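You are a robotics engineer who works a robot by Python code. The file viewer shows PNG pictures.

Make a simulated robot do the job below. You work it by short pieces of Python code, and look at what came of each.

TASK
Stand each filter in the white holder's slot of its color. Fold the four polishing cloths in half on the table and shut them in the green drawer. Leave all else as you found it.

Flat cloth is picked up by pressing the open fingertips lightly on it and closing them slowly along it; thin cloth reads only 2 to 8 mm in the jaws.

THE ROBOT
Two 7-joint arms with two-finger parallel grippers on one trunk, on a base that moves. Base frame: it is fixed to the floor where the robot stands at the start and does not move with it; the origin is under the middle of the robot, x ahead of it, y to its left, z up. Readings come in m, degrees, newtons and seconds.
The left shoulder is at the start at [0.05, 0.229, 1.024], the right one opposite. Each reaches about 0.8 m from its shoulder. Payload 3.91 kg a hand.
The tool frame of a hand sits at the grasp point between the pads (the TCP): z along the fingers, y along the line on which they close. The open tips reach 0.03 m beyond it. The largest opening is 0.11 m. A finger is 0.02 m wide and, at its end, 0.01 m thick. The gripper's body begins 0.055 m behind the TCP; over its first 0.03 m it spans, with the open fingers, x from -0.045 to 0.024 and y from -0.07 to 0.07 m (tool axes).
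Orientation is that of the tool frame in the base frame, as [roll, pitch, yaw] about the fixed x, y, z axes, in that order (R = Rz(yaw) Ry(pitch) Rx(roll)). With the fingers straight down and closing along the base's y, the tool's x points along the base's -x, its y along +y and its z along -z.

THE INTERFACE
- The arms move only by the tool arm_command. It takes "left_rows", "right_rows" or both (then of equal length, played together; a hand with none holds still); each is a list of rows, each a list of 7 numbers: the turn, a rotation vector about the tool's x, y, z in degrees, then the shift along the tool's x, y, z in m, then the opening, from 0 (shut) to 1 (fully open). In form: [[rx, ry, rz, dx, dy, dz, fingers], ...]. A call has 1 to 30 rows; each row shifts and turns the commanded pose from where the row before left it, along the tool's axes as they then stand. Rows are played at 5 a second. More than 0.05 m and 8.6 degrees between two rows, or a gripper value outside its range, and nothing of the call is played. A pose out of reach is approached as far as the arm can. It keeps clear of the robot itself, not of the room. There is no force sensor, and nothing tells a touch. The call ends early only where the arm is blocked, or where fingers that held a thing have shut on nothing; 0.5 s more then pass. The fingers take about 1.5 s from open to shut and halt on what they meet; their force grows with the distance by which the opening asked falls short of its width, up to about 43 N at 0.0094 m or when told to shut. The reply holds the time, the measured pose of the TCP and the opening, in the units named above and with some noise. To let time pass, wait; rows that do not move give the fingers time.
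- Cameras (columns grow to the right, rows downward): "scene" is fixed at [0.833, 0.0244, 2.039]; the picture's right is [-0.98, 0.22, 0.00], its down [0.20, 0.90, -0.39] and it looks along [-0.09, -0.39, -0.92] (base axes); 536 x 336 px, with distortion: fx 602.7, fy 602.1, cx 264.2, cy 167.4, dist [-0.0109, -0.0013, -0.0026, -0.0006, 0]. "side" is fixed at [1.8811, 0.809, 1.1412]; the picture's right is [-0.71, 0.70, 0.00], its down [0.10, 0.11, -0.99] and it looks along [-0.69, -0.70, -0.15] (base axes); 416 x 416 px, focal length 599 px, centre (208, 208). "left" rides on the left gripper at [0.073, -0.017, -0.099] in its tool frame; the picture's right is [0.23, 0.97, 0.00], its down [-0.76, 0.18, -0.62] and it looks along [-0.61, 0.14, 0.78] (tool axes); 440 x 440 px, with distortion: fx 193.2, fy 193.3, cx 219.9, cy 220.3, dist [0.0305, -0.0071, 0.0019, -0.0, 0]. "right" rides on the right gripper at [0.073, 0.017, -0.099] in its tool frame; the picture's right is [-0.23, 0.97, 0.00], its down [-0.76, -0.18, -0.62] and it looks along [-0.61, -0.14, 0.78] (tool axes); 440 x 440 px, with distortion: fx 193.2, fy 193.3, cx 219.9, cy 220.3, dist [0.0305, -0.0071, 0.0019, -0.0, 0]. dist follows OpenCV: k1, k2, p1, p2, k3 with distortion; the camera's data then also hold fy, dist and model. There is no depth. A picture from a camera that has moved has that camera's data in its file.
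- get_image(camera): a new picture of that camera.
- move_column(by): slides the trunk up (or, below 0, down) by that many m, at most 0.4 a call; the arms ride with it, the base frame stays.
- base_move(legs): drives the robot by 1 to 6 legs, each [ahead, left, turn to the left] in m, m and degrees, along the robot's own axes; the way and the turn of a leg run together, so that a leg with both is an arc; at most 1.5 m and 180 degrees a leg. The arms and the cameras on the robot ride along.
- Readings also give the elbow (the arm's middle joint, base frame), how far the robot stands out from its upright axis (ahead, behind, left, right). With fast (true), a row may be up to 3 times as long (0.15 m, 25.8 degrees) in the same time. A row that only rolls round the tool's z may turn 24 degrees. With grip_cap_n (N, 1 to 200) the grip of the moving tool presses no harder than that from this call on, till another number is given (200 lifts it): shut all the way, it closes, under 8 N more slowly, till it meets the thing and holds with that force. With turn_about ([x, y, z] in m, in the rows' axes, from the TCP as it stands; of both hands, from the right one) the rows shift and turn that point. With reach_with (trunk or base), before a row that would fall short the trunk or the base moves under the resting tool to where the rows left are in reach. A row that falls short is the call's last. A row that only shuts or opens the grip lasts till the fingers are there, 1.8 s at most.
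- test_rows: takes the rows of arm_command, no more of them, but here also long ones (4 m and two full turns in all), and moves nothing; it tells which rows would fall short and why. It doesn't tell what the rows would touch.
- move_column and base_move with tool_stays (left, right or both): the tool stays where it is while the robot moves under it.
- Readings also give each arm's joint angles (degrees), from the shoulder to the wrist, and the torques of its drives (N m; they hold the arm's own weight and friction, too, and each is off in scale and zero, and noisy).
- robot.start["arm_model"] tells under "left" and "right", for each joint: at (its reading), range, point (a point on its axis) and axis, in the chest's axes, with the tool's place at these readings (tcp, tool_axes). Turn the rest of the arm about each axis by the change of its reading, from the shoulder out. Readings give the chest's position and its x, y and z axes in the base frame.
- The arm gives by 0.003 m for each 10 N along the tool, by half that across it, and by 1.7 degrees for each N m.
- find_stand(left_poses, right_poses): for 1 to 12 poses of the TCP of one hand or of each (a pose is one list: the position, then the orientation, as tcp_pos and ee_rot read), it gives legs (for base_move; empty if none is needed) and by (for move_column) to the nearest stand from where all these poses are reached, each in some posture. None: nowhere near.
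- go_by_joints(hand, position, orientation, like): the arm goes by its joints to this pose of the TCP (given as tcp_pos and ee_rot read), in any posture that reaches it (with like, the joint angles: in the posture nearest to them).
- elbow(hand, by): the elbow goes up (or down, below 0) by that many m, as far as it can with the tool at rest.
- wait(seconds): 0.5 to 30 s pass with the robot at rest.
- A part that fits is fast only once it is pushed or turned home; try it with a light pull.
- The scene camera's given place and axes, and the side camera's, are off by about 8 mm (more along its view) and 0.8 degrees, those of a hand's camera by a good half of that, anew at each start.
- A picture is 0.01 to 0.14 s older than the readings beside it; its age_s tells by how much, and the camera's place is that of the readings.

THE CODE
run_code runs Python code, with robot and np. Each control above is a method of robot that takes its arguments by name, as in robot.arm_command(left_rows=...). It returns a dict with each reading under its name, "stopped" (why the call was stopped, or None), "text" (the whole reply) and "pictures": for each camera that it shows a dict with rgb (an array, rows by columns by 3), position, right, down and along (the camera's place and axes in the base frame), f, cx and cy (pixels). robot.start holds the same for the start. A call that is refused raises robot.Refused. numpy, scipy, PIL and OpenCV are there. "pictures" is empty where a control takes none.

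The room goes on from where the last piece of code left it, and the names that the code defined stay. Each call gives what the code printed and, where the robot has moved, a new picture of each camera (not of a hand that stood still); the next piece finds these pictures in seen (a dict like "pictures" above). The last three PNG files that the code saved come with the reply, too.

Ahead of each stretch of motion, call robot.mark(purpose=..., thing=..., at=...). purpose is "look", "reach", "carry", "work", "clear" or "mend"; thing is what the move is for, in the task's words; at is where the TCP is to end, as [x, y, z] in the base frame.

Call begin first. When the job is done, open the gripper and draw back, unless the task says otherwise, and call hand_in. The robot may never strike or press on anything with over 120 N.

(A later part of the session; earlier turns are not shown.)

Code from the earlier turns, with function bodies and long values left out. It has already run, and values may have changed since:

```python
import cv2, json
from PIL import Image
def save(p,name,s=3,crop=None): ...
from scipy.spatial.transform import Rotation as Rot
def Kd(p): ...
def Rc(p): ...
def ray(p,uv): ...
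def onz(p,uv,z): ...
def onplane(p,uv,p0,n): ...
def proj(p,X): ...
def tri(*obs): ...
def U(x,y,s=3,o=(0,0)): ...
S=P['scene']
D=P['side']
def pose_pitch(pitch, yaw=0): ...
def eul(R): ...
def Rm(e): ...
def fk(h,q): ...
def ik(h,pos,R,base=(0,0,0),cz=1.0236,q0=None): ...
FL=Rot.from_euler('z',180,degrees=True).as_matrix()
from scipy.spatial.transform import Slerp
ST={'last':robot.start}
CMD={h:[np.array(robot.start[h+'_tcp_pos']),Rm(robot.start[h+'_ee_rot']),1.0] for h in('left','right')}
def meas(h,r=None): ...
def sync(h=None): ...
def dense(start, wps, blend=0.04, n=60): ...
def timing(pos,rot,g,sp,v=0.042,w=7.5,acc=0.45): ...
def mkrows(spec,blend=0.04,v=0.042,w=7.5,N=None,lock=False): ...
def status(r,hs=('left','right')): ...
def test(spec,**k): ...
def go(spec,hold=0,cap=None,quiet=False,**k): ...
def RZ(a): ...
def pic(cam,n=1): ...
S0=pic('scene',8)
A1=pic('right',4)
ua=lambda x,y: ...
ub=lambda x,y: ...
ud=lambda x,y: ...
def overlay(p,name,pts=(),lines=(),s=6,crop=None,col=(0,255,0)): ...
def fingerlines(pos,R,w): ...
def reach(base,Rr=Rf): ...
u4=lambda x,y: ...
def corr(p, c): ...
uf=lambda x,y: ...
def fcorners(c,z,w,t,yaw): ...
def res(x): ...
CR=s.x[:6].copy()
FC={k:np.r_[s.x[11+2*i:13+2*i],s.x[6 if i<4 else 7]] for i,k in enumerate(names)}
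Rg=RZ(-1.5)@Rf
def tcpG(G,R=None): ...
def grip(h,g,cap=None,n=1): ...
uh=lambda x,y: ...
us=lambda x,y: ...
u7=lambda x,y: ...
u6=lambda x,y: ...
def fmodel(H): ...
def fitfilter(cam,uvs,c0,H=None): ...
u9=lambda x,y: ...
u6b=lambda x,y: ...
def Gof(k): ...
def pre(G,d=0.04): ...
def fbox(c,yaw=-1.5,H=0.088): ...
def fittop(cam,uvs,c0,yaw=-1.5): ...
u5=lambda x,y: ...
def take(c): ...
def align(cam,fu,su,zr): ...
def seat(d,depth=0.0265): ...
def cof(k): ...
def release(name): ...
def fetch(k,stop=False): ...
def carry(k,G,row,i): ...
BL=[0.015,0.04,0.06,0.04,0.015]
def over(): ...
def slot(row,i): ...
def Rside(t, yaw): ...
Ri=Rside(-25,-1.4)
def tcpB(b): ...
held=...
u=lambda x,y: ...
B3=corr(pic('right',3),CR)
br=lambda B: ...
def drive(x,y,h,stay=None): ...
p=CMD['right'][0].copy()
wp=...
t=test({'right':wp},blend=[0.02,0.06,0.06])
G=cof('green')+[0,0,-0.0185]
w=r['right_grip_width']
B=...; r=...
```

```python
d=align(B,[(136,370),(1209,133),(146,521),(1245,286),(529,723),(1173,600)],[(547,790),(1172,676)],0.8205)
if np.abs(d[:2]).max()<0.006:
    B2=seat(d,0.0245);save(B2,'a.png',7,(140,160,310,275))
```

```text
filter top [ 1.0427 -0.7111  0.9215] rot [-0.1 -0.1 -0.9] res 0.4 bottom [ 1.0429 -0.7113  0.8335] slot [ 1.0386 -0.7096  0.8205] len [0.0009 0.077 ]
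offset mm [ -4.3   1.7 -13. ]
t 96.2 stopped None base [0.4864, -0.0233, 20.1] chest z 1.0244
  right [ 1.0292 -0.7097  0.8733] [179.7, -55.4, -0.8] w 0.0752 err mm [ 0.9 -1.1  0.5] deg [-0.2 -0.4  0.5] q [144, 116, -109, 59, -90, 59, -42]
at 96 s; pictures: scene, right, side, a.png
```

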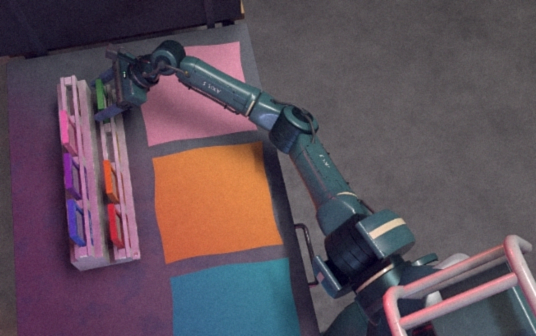

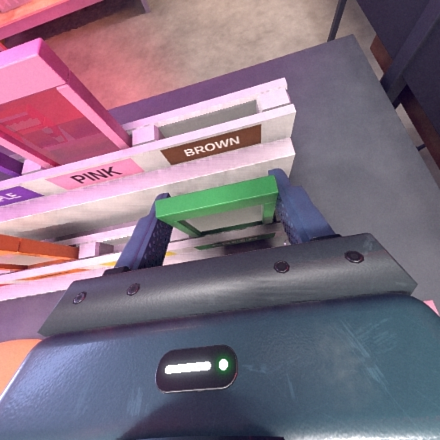

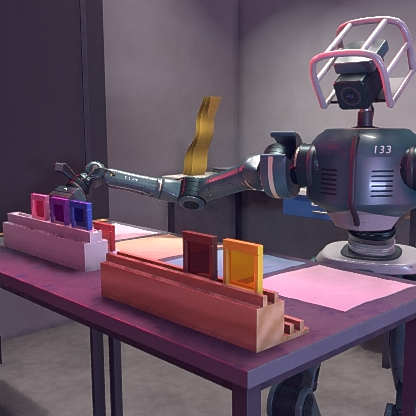

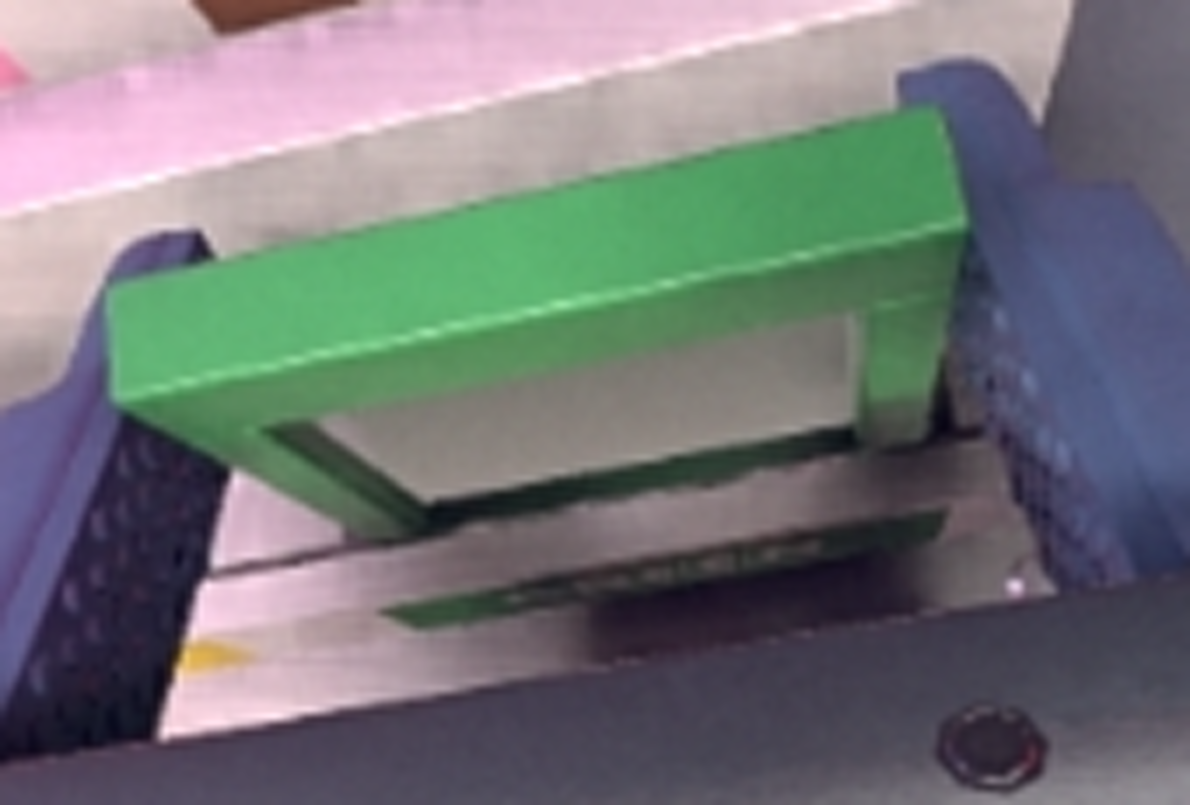

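```python
def slot(row,i):
    return np.array([1.1115-0.003*i-(0.064 if row=='F' else 0),-0.4153-0.0987*i+(0.0018 if row=='F' else 0),0.8835-0.001*i-(0.06 if row=='F' else 0)])
def fetch(k):
    G=cof(k)+[0,0,-0.0185];p=CMD['right'][0]
    robot.mark(purpose='reach',thing=k+' filter',at=tcpG(G).tolist())
    out=p-0.05*Rg[:,2];zt_=max(out[2]+0.01,pre(G,0.075)[2])
    wp=[(out,Rg,0.8,0.03),([min(out[0],1.02),max(out[1]+0.1,-0.32),zt_],Rg,0.8),(pre(G,0.075)+[0,-0.012,0],Rg,0.8),(pre(G,0.035),Rg,0.8),(tcpG(G),Rg,0.8,0.02)]
    t=test({'right':wp},blend=[0.02,0.06,0.03,0.005])
    if 'every row is in reach' not in t['text']: return G,None
    r=go({'right':wp},blend=[0.02,0.06,0.03,0.005],v=0.047)
    if r['stopped']: return G,None
    r=grip('right',0.0,cap=40)
    return G,r['right_grip_width']
E=release('green');save(E,'a.png',6,(140,160,310,275))
G,w=fetch('brown')
if w and 0.07<w<0.08:
    wp=carry('brown',G,'R',3);t=test({'right':wp},blend=BL)
    if 'every row is in reach' in t['text']:
        r=go({'right':wp},blend=BL,v=0.038);B=over()
```

```text
t 96.7 stopped None base [0.4863, -0.0233, 20.0] chest z 1.0243
  right [ 1.0283 -0.7096  0.8724] [179.8, -54.9, -1.4] w 0.0886 err mm [ 0.  -1.  -0.4] deg [-0.1  0.1 -0.1] q [144, 116, -109, 59, -91, 59, -41]
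25 rows: every row is in reach
t 102.1 stopped None base [0.4864, -0.0233, 20.0] chest z 1.0248
  right [1.1958 0.0829 0.9382] [179.7, -55.1, -1.4] w 0.0886 err mm [-0.6 -0.5 -0.5] deg [-0.2 -0.1 -0.1] q [105, 15, -112, 68, -126, 67, 87]
t 103.1 stopped None base [0.4864, -0.0233, 20.0] chest z 1.0248
  right [1.1957 0.083  0.9392] [179.7, -55.1, -1.4] w 0.0752 err mm [-0.7 -0.4  0.5] deg [-0.2 -0.1 -0.1] q [105, 15, -112, 68, -126, 67, 87]
26 rows: every row is in reach
t 109.3 stopped None base [0.4864, -0.0233, 20.0] chest z 1.0241
  right [ 1.0928 -0.7113  0.9702] [-179.7, -54.9, -1.8] w 0.0752 err mm [ 0.1 -0.2  0.8] deg [ 0.2  0.1 -0.1] q [138, 96, -109, 40, -82, 61, -41]
at 109 s; pictures: scene, right, side, a.png, b.png
```

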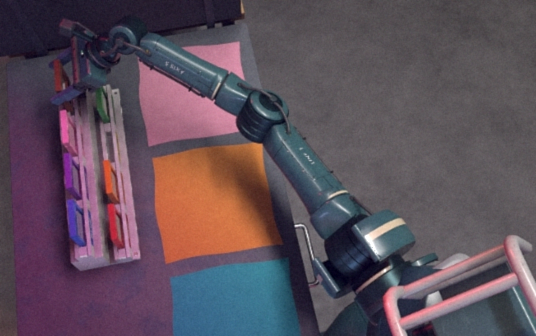

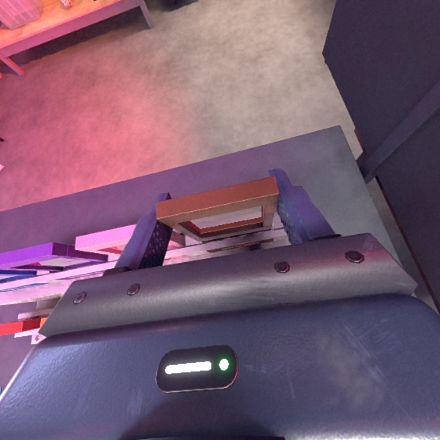

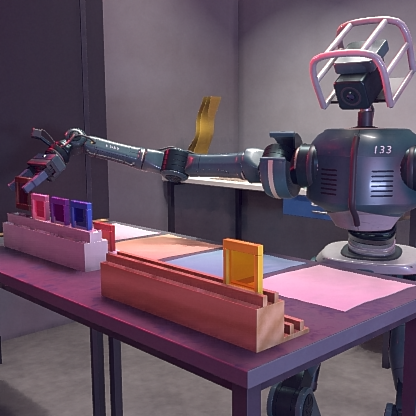

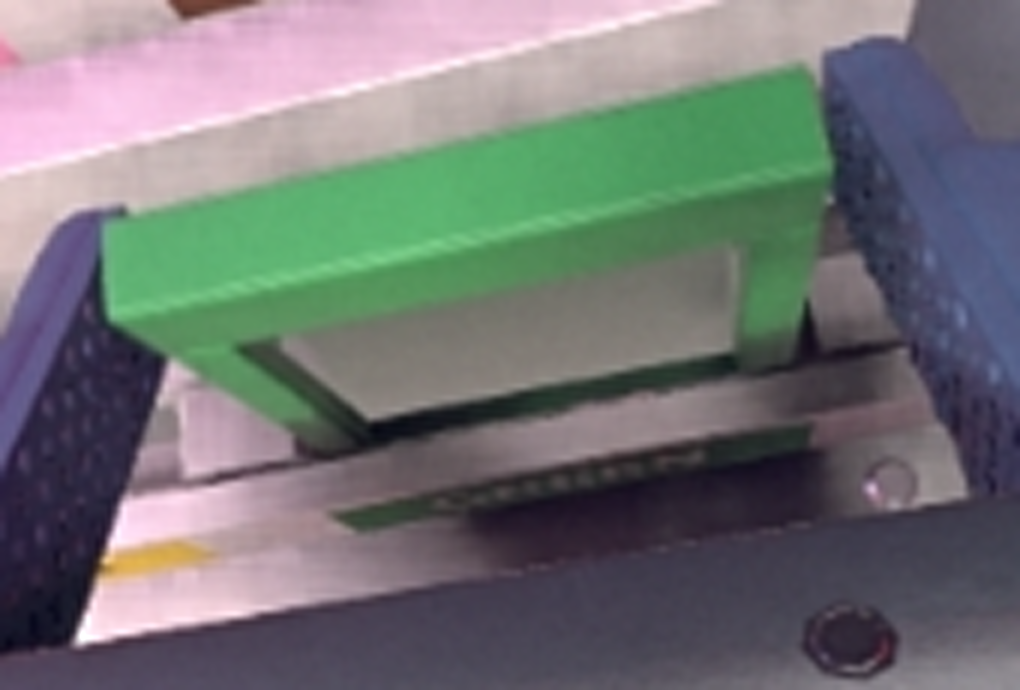

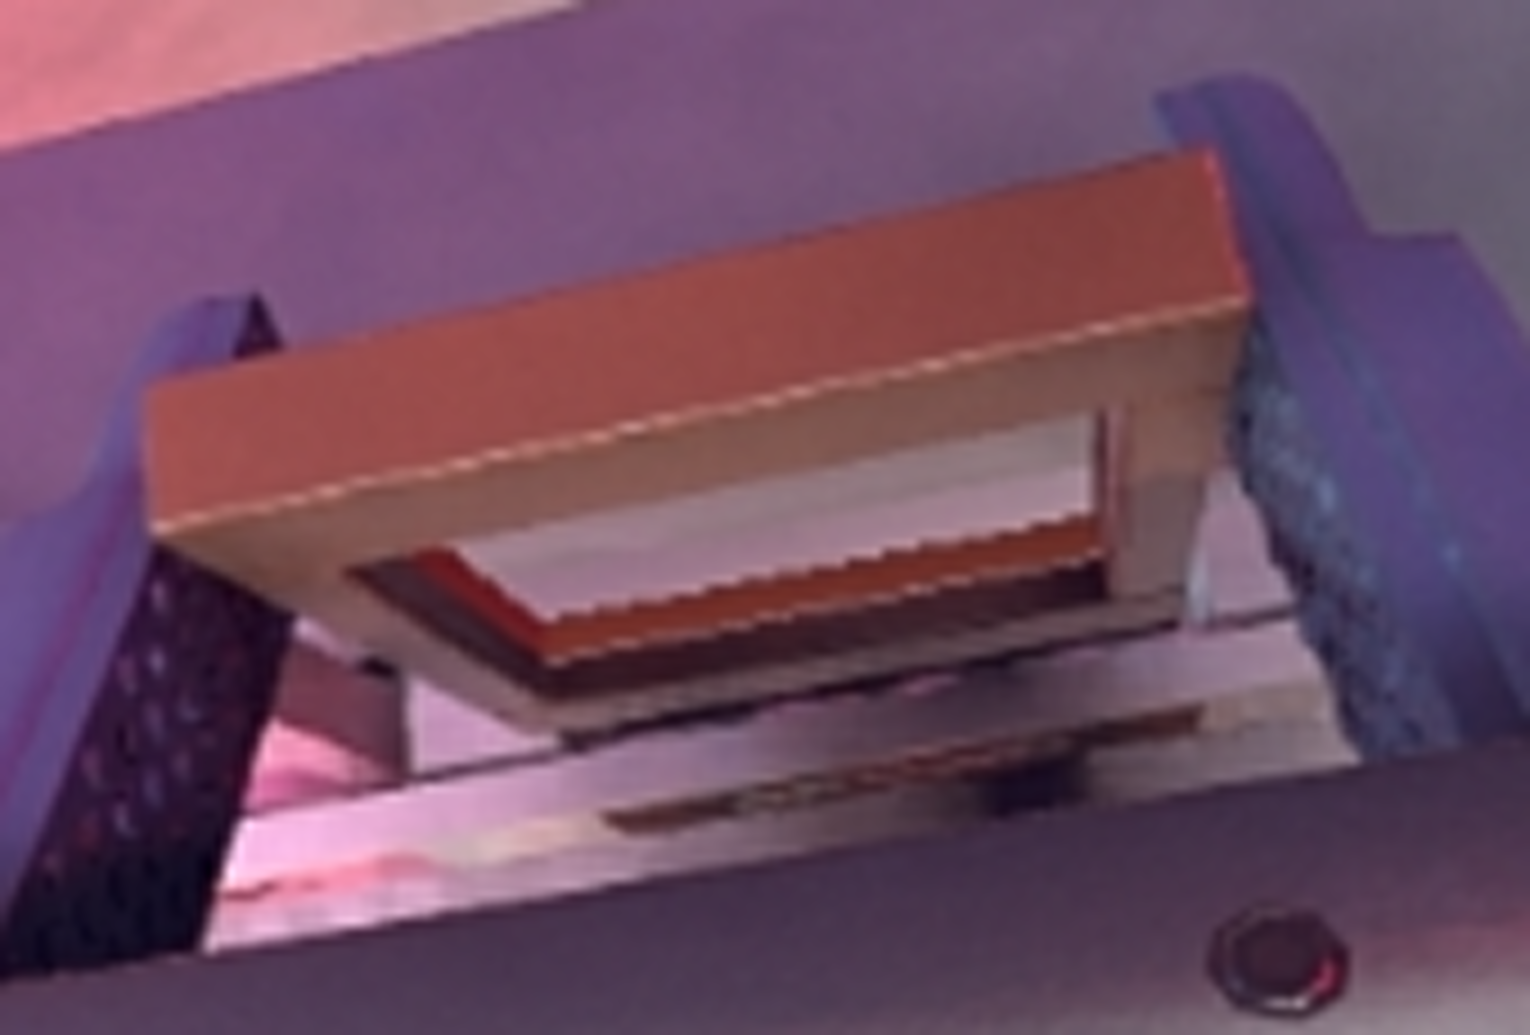

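```python
d=align(B,[(142,386),(1214,147),(152,536),(1250,301),(533,738),(1180,612)],[(559,747),(1184,630)],0.879)
if np.abs(d[:2]).max()<0.006:
    B2=seat(d,0.025);save(B2,'a.png',7,(140,160,310,275))
```

```text
filter top [ 1.1018 -0.7112  0.9805] rot [-0.1  0.5 -1.1] res 0.4 bottom [ 1.1011 -0.7114  0.8925] slot [ 1.1036 -0.7117  0.879 ] len [0.0013 0.0776]
offset mm [  2.5  -0.3 -13.5]
t 111.3 stopped None base [0.4864, -0.0233, 20.0] chest z 1.0241
  right [ 1.0954 -0.7121  0.9321] [179.8, -55.2, -1.5] w 0.0752 err mm [ 0.2 -0.7  1.2] deg [-0.1 -0.2 -0.2] q [134, 97, -115, 41, -73, 54, -44]
at 111 s; pictures: scene, right, side, a.png
```

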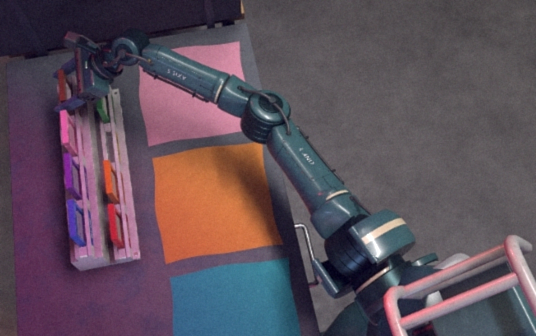

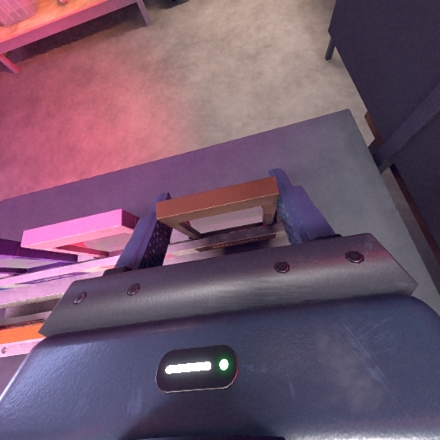

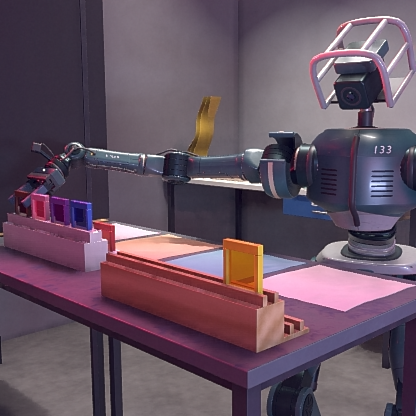

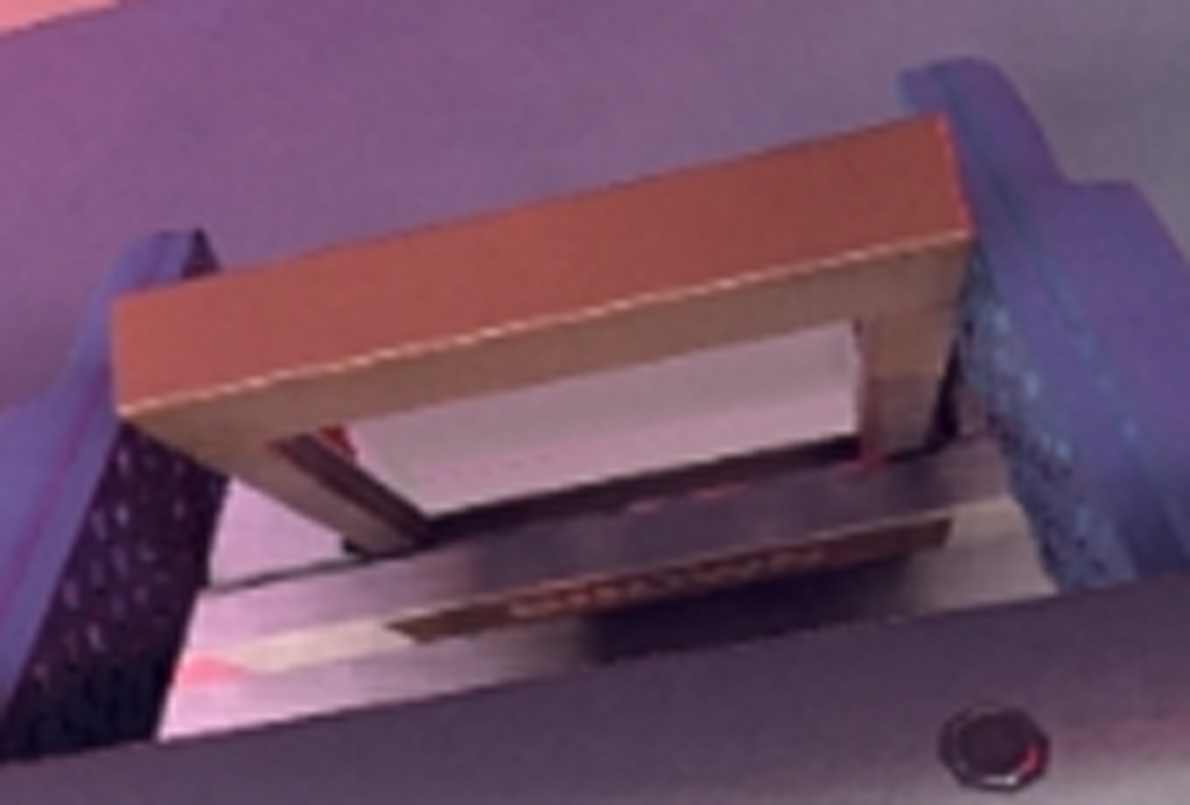

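```python
E=release('brown');save(E,'a.png',6,(140,160,310,275))
G,w=fetch('yellow')
if w and 0.07<w<0.08:
    wp=carry('yellow',G,'F',2);t=test({'right':wp},blend=BL)
    if 'every row is in reach' in t['text']:
        r=go({'right':wp},blend=BL,v=0.038);B=over()
```

```text
t 111.8 stopped None base [0.4864, -0.0233, 20.1] chest z 1.024
  right [ 1.0956 -0.7109  0.9308] [179.8, -55.2, -1.5] w 0.0886 err mm [ 0.4  0.5 -0.1] deg [-0.1 -0.2 -0.2] q [134, 98, -115, 42, -73, 54, -44]
28 rows: every row is in reach
t 117.9 stopped None base [0.4864, -0.0233, 20.0] chest z 1.0257
  right [1.1997 0.1839 0.9394] [179.9, -55.1, -1.3] w 0.0886 err mm [-0.6 -0.7  0.7] deg [-0.1 -0.1  0.1] q [98, -8, -107, 34, -124, 65, 75]
t 119.0 stopped None base [0.4864, -0.0233, 20.0] chest z 1.0257
  right [1.1997 0.184  0.9394] [179.9, -55.1, -1.3] w 0.0752 err mm [-0.6 -0.6  0.7] deg [-0.1 -0.1  0.1] q [98, -8, -107, 34, -124, 65, 75]
27 rows: every row is in reach
t 125.2 stopped None base [0.4864, -0.0233, 20.0] chest z 1.0248
  right [ 1.0318 -0.6112  0.9116] [-179.9, -54.8, -1.5] w 0.0752 err mm [ 0.1 -0.6  1.2] deg [0.1 0.2 0.1] q [134, 122, -105, 88, -100, 58, -16]
at 125 s; pictures: scene, right, side, a.png, b.png
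```

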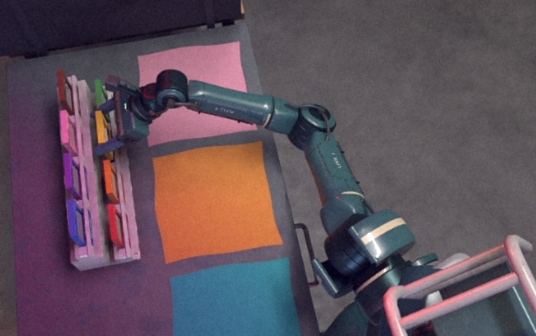

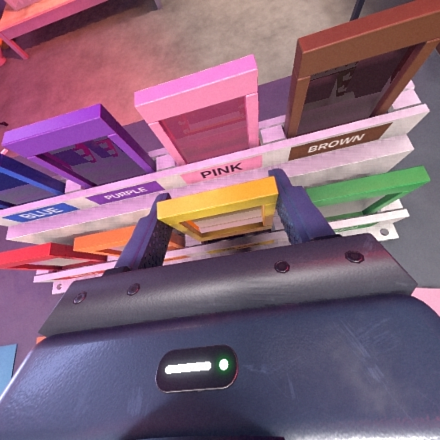

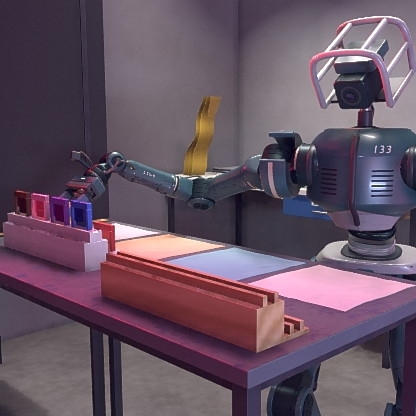

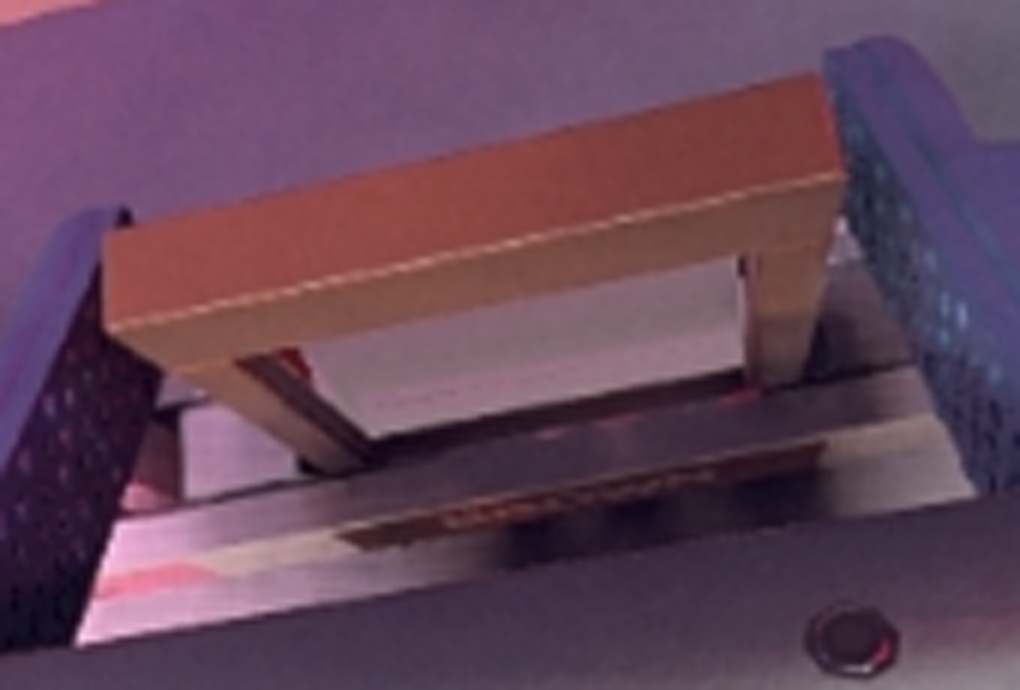

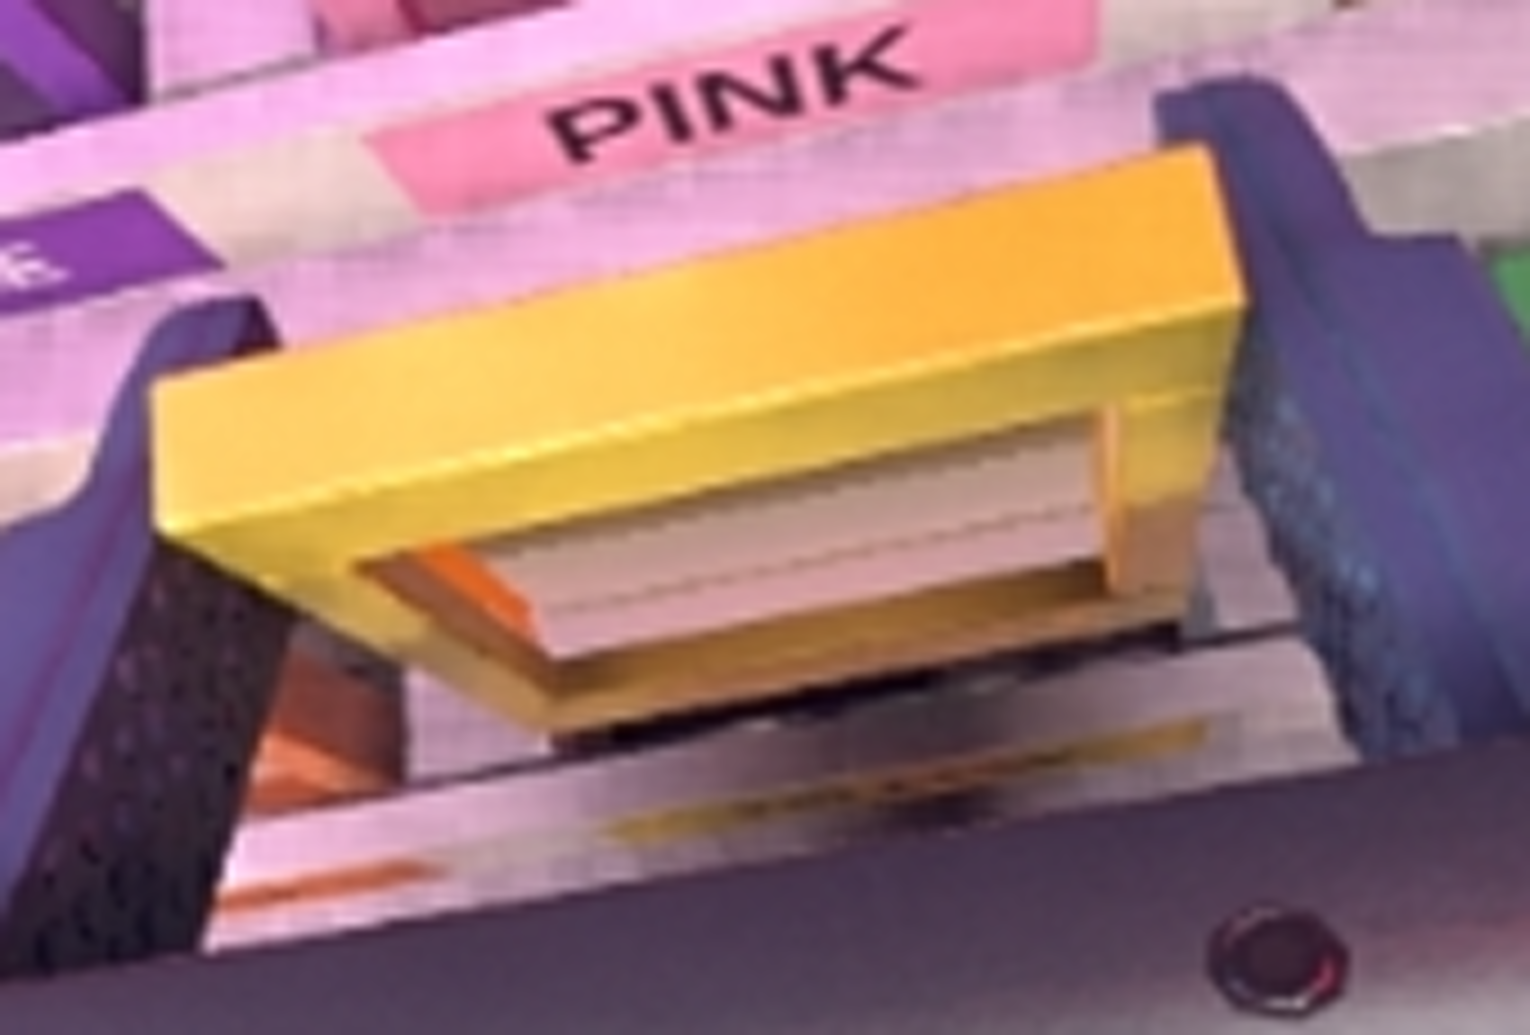

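```python
d=align(B,[(150,381),(1205,143),(159,532),(1247,298),(535,736),(1179,610)],[(555,758),(1184,642)],0.821)
if np.abs(d[:2]).max()<0.006:
    B2=seat(d,0.0245);save(B2,'a.png',5,(140,160,310,275))
    if abs(meas('right')[0][2]-CMD['right'][0][2])<0.004:
        E=release('yellow');save(E,'b.png',4)
```

```text
filter top [ 1.0418 -0.6114  0.9206] rot [-0.3  0.7 -0.8] res 0.6 bottom [ 1.0407 -0.6119  0.8326] slot [ 1.0412 -0.6118  0.821 ] len [0.0011 0.0777]
offset mm [  0.5   0.1 -11.6]
t 126.5 stopped None base [0.4864, -0.0233, 20.1] chest z 1.0247
  right [ 1.032  -0.6113  0.8761] [179.7, -55.1, -1.2] w 0.0752 err mm [-0.2 -0.8  1.8] deg [-0.2 -0.1  0.1] q [135, 124, -110, 88, -101, 53, -18]
t 127.0 stopped None base [0.4864, -0.0233, 20.1] chest z 1.0247
  right [ 1.0319 -0.6108  0.8753] [179.7, -55.2, -1.1] w 0.0886 err mm [-0.3 -0.3  1. ] deg [-0.2 -0.2  0.2] q [135, 124, -110, 88, -101, 53, -18]
at 127 s; pictures: scene, right, side, a.png, b.png
```

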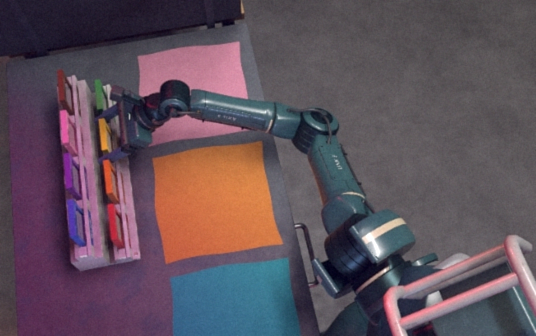

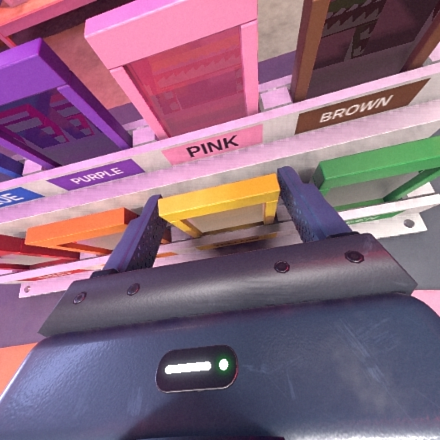

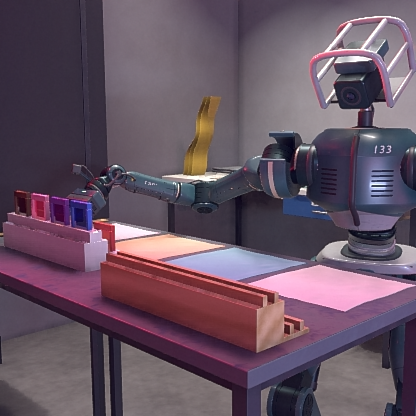

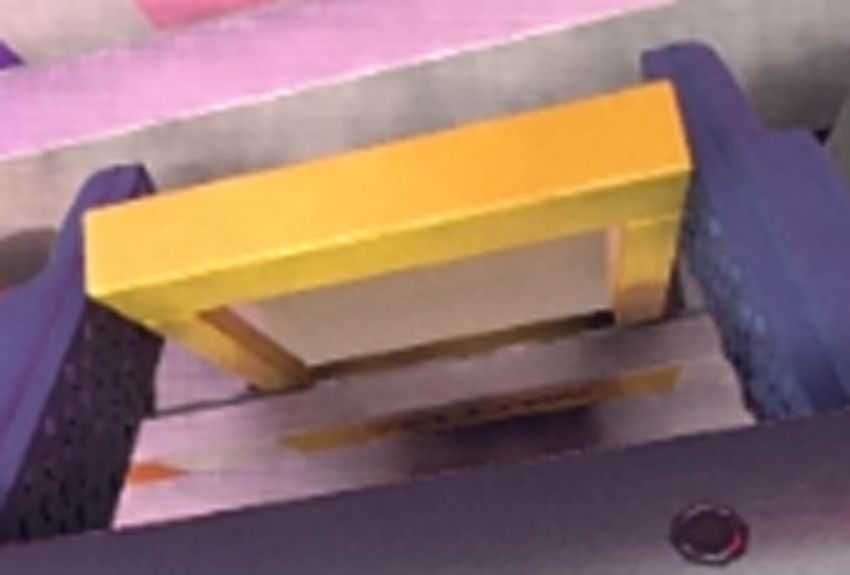

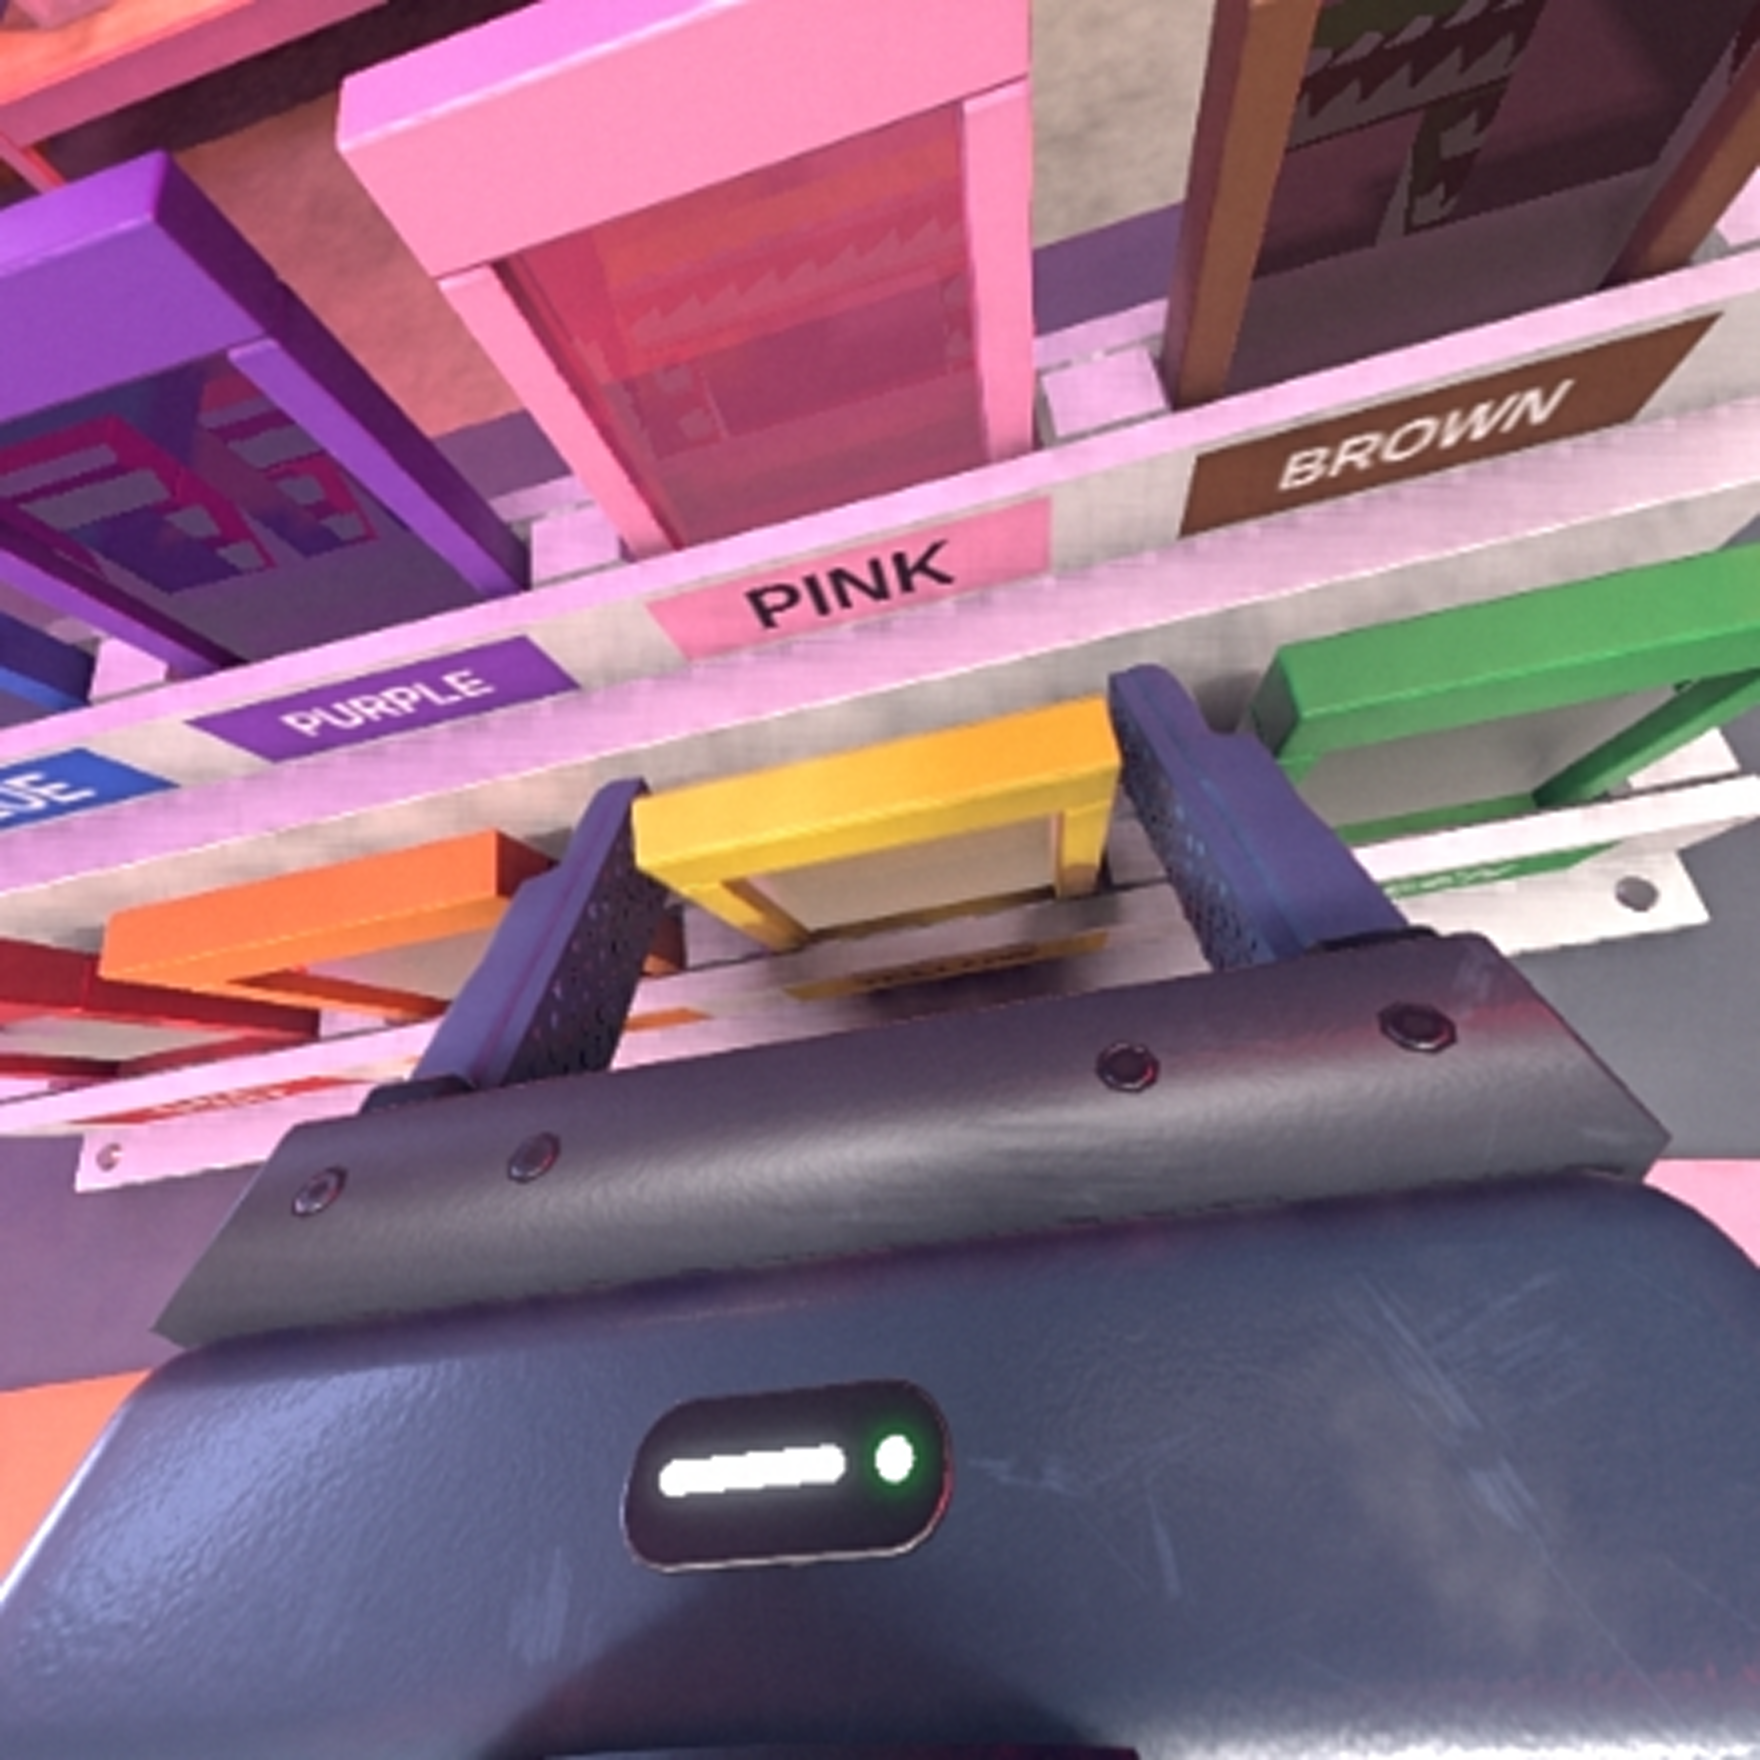

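```python
print('panel corner',tri((S,U(724,42)),(D,U(328,652))))
print('post',tri((S,U(632,70)),(D,U(268,670))))
for z in (0.8,0.83): print(onz(S,U(724,42),z),onz(S,U(0,165),z),onz(S,U(632,70),z),onz(S,U(120,160),z))
print('hand view', onz(B3,(297,213),0.8))
# calibrate the scene camera on the holder as the hand sees it
def ortho(p,x0,x1,y0,y1,z,res=0.001):
    xs=np.arange(x1,x0,-res);ys=np.arange(y1,y0,-res)
    X=np.stack([*np.meshgrid(xs,ys,indexing='ij'),np.full((len(xs),len(ys)),z)],-1).reshape(-1,3)
    uv=proj(p,X).reshape(len(xs),len(ys),2).astype(np.float32)
    beh=((X-p['position'])@np.array(p['along'])).reshape(len(xs),len(ys))
    Xc=(X-p['position'])@Rc(p);bad=(np.hypot(Xc[:,0],Xc[:,1])>1.9*Xc[:,2]).reshape(len(xs),len(ys))
    im=cv2.remap(p['rgb'],uv[...,0],uv[...,1],cv2.INTER_CUBIC);im[bad]=0
    return im
def gridded(im,x0,x1,y0,y1,res,step=0.05):
    im=im.copy();ov=im.copy()
    for x in np.arange(np.ceil(x0/step)*step,x1,step):
        r_=int(round((x1-x)/res));cv2.line(ov,(0,r_),(im.shape[1],r_),(255,255,255),1)
    for y in np.arange(np.ceil(y0/step)*step,y1,step):
        c_=int(round((y1-y)/res));cv2.line(ov,(c_,0),(c_,im.shape[0]),(255,255,255),1)
    im=cv2.addWeighted(im,0.72,ov,0.28,0)
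    for x in np.arange(np.ceil(x0/step)*step,x1,step): cv2.putText(im,'%.2f'%x,(2,int((x1-x)/res)-3),0,0.45,(255,255,0),1)
    for y in np.arange(np.ceil(y0/step)*step,y1,step): cv2.putText(im,'%.2f'%y,(int((y1-y)/res)+2,12),0,0.45,(255,255,0),1)
    return im
def top(p,name,x0,x1,y0,y1,z=0.794,res=0.0006):
    Image.fromarray(gridded(ortho(p,x0,x1,y0,y1,z,res),x0,x1,y0,y1,res)).save(name)
top(S0,'a.png',0.6,1.15,-1.0,-0.1)
top(A1,'b.png',0.85,1.15,-0.5,0.32)
```

```text
panel corner (array([ 0.6786, -0.9136,  0.7997]), [0.0049, 0.0049])
post (array([ 0.7596, -0.913 ,  0.7879]), [0.003, 0.003])
[ 0.682  -0.9176  0.8   ] [ 1.2803 -0.9262  0.8   ] [ 0.7624 -0.9064  0.8   ] [ 1.1846 -0.9098  0.8   ]
[ 0.6857 -0.8948  0.83  ] [ 1.2695 -0.9032  0.83  ] [ 0.7641 -0.8839  0.83  ] [ 1.1761 -0.8872  0.83  ]
hand view [ 1.245  -0.8933  0.8   ]
at 127 s; pictures: a.png, b.png
```

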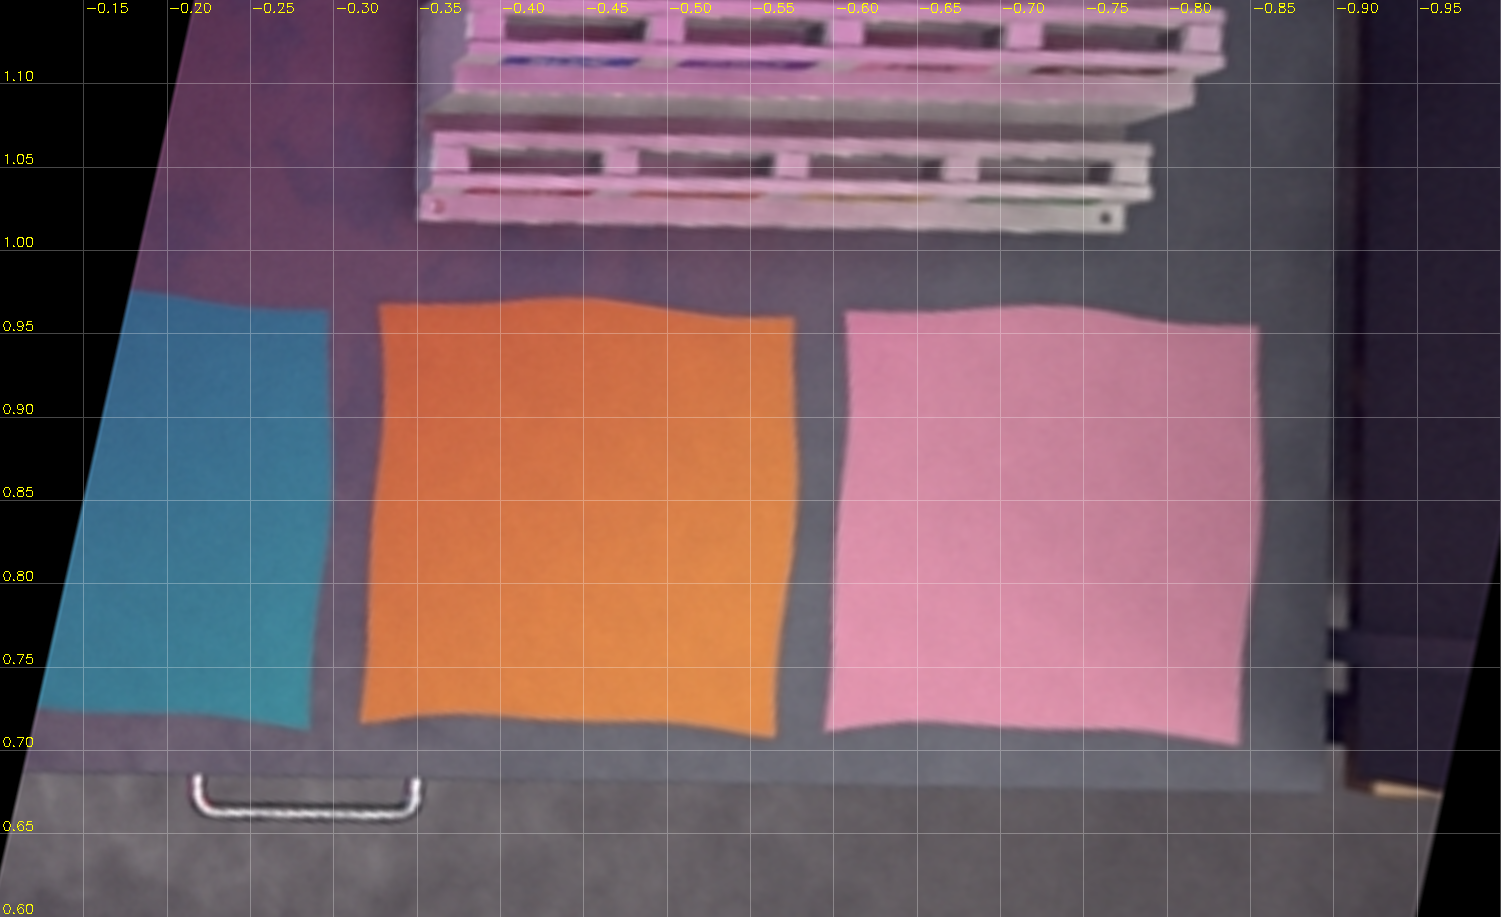

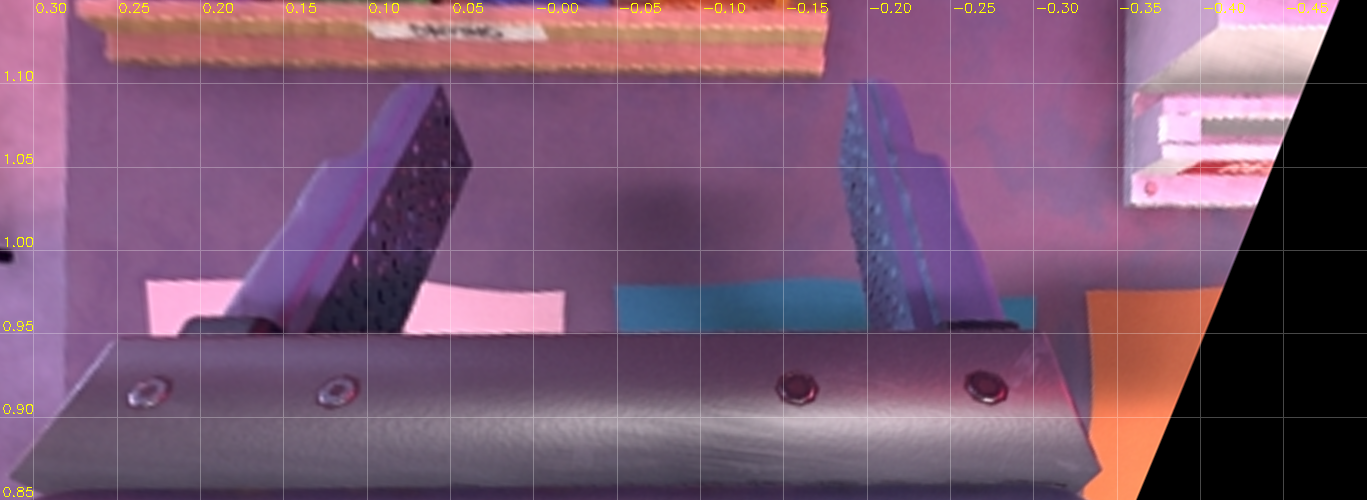

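```python
YT=-1.5
RL=pose_pitch(0,YT);RR=pose_pitch(0,YT)@FL
RH={'left':RL,'right':RR}
p=CMD['right'][0].copy()
W0=0.058/0.11
hv={'left':np.array([0.965,0.193,0.885]),'right':np.array([0.96,0.02,0.885])}
spec={'right':[(p-0.05*Rg[:,2],Rg,0.8,0.03),([0.95,-0.35,0.95],pose_pitch(30,YT)@FL,0.7),([0.955,-0.02,0.925],RR,W0),(hv['right'],RR,W0)],
      'left':[([0.66,0.41,0.95],CMD['left'][1],1.0),([0.80,0.33,0.94],pose_pitch(0,10),0.8),([0.955,0.215,0.92],RL,W0),(hv['left'],RL,W0)]}
t=test(spec,blend=[0.02,0.06,0.03])
if 'every row is in reach' in t['text']:
    robot.mark(purpose='reach',thing='polishing cloth (left pink)',at=[0.963,0.107,0.824])
    r=go(spec,blend=[0.02,0.06,0.03],v=0.047)
    BL_=pic('left',4);BR_=corr(pic('right',4),CR)
    pl,Rl=meas('left')
    overlay(BL_,'a.png',lines=fingerlines(pl,Rl,r['left_grip_width']),crop=(100,130,350,280),s=6)
    top(BL_,'b.png',0.8,1.15,-0.1,0.32,res=0.0004);top(BR_,'c.png',0.8,1.15,-0.1,0.32,res=0.0004)
```

```text
19 rows: every row is in reach
t 131.2 stopped None base [0.4864, -0.0233, 20.0] chest z 1.0244
  right [0.9591 0.0202 0.8857] [179.9, -0.1, -1.5] w 0.0584 err mm [-0.9  0.2  0.7] deg [-0.1 -0.1 -0. ] q [106, 33, -102, 99, -77, 85, 86]
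  left [0.9645 0.1927 0.8853] [179.9, 0.1, 178.6] w 0.0574 err mm [-0.5 -0.3  0.3] deg [ 0.1 -0.1  0.1] q [95, 15, -88, 74, 93, -95, 38]
at 131 s; pictures: scene, right, left, side, a.png, b.png, c.png
```

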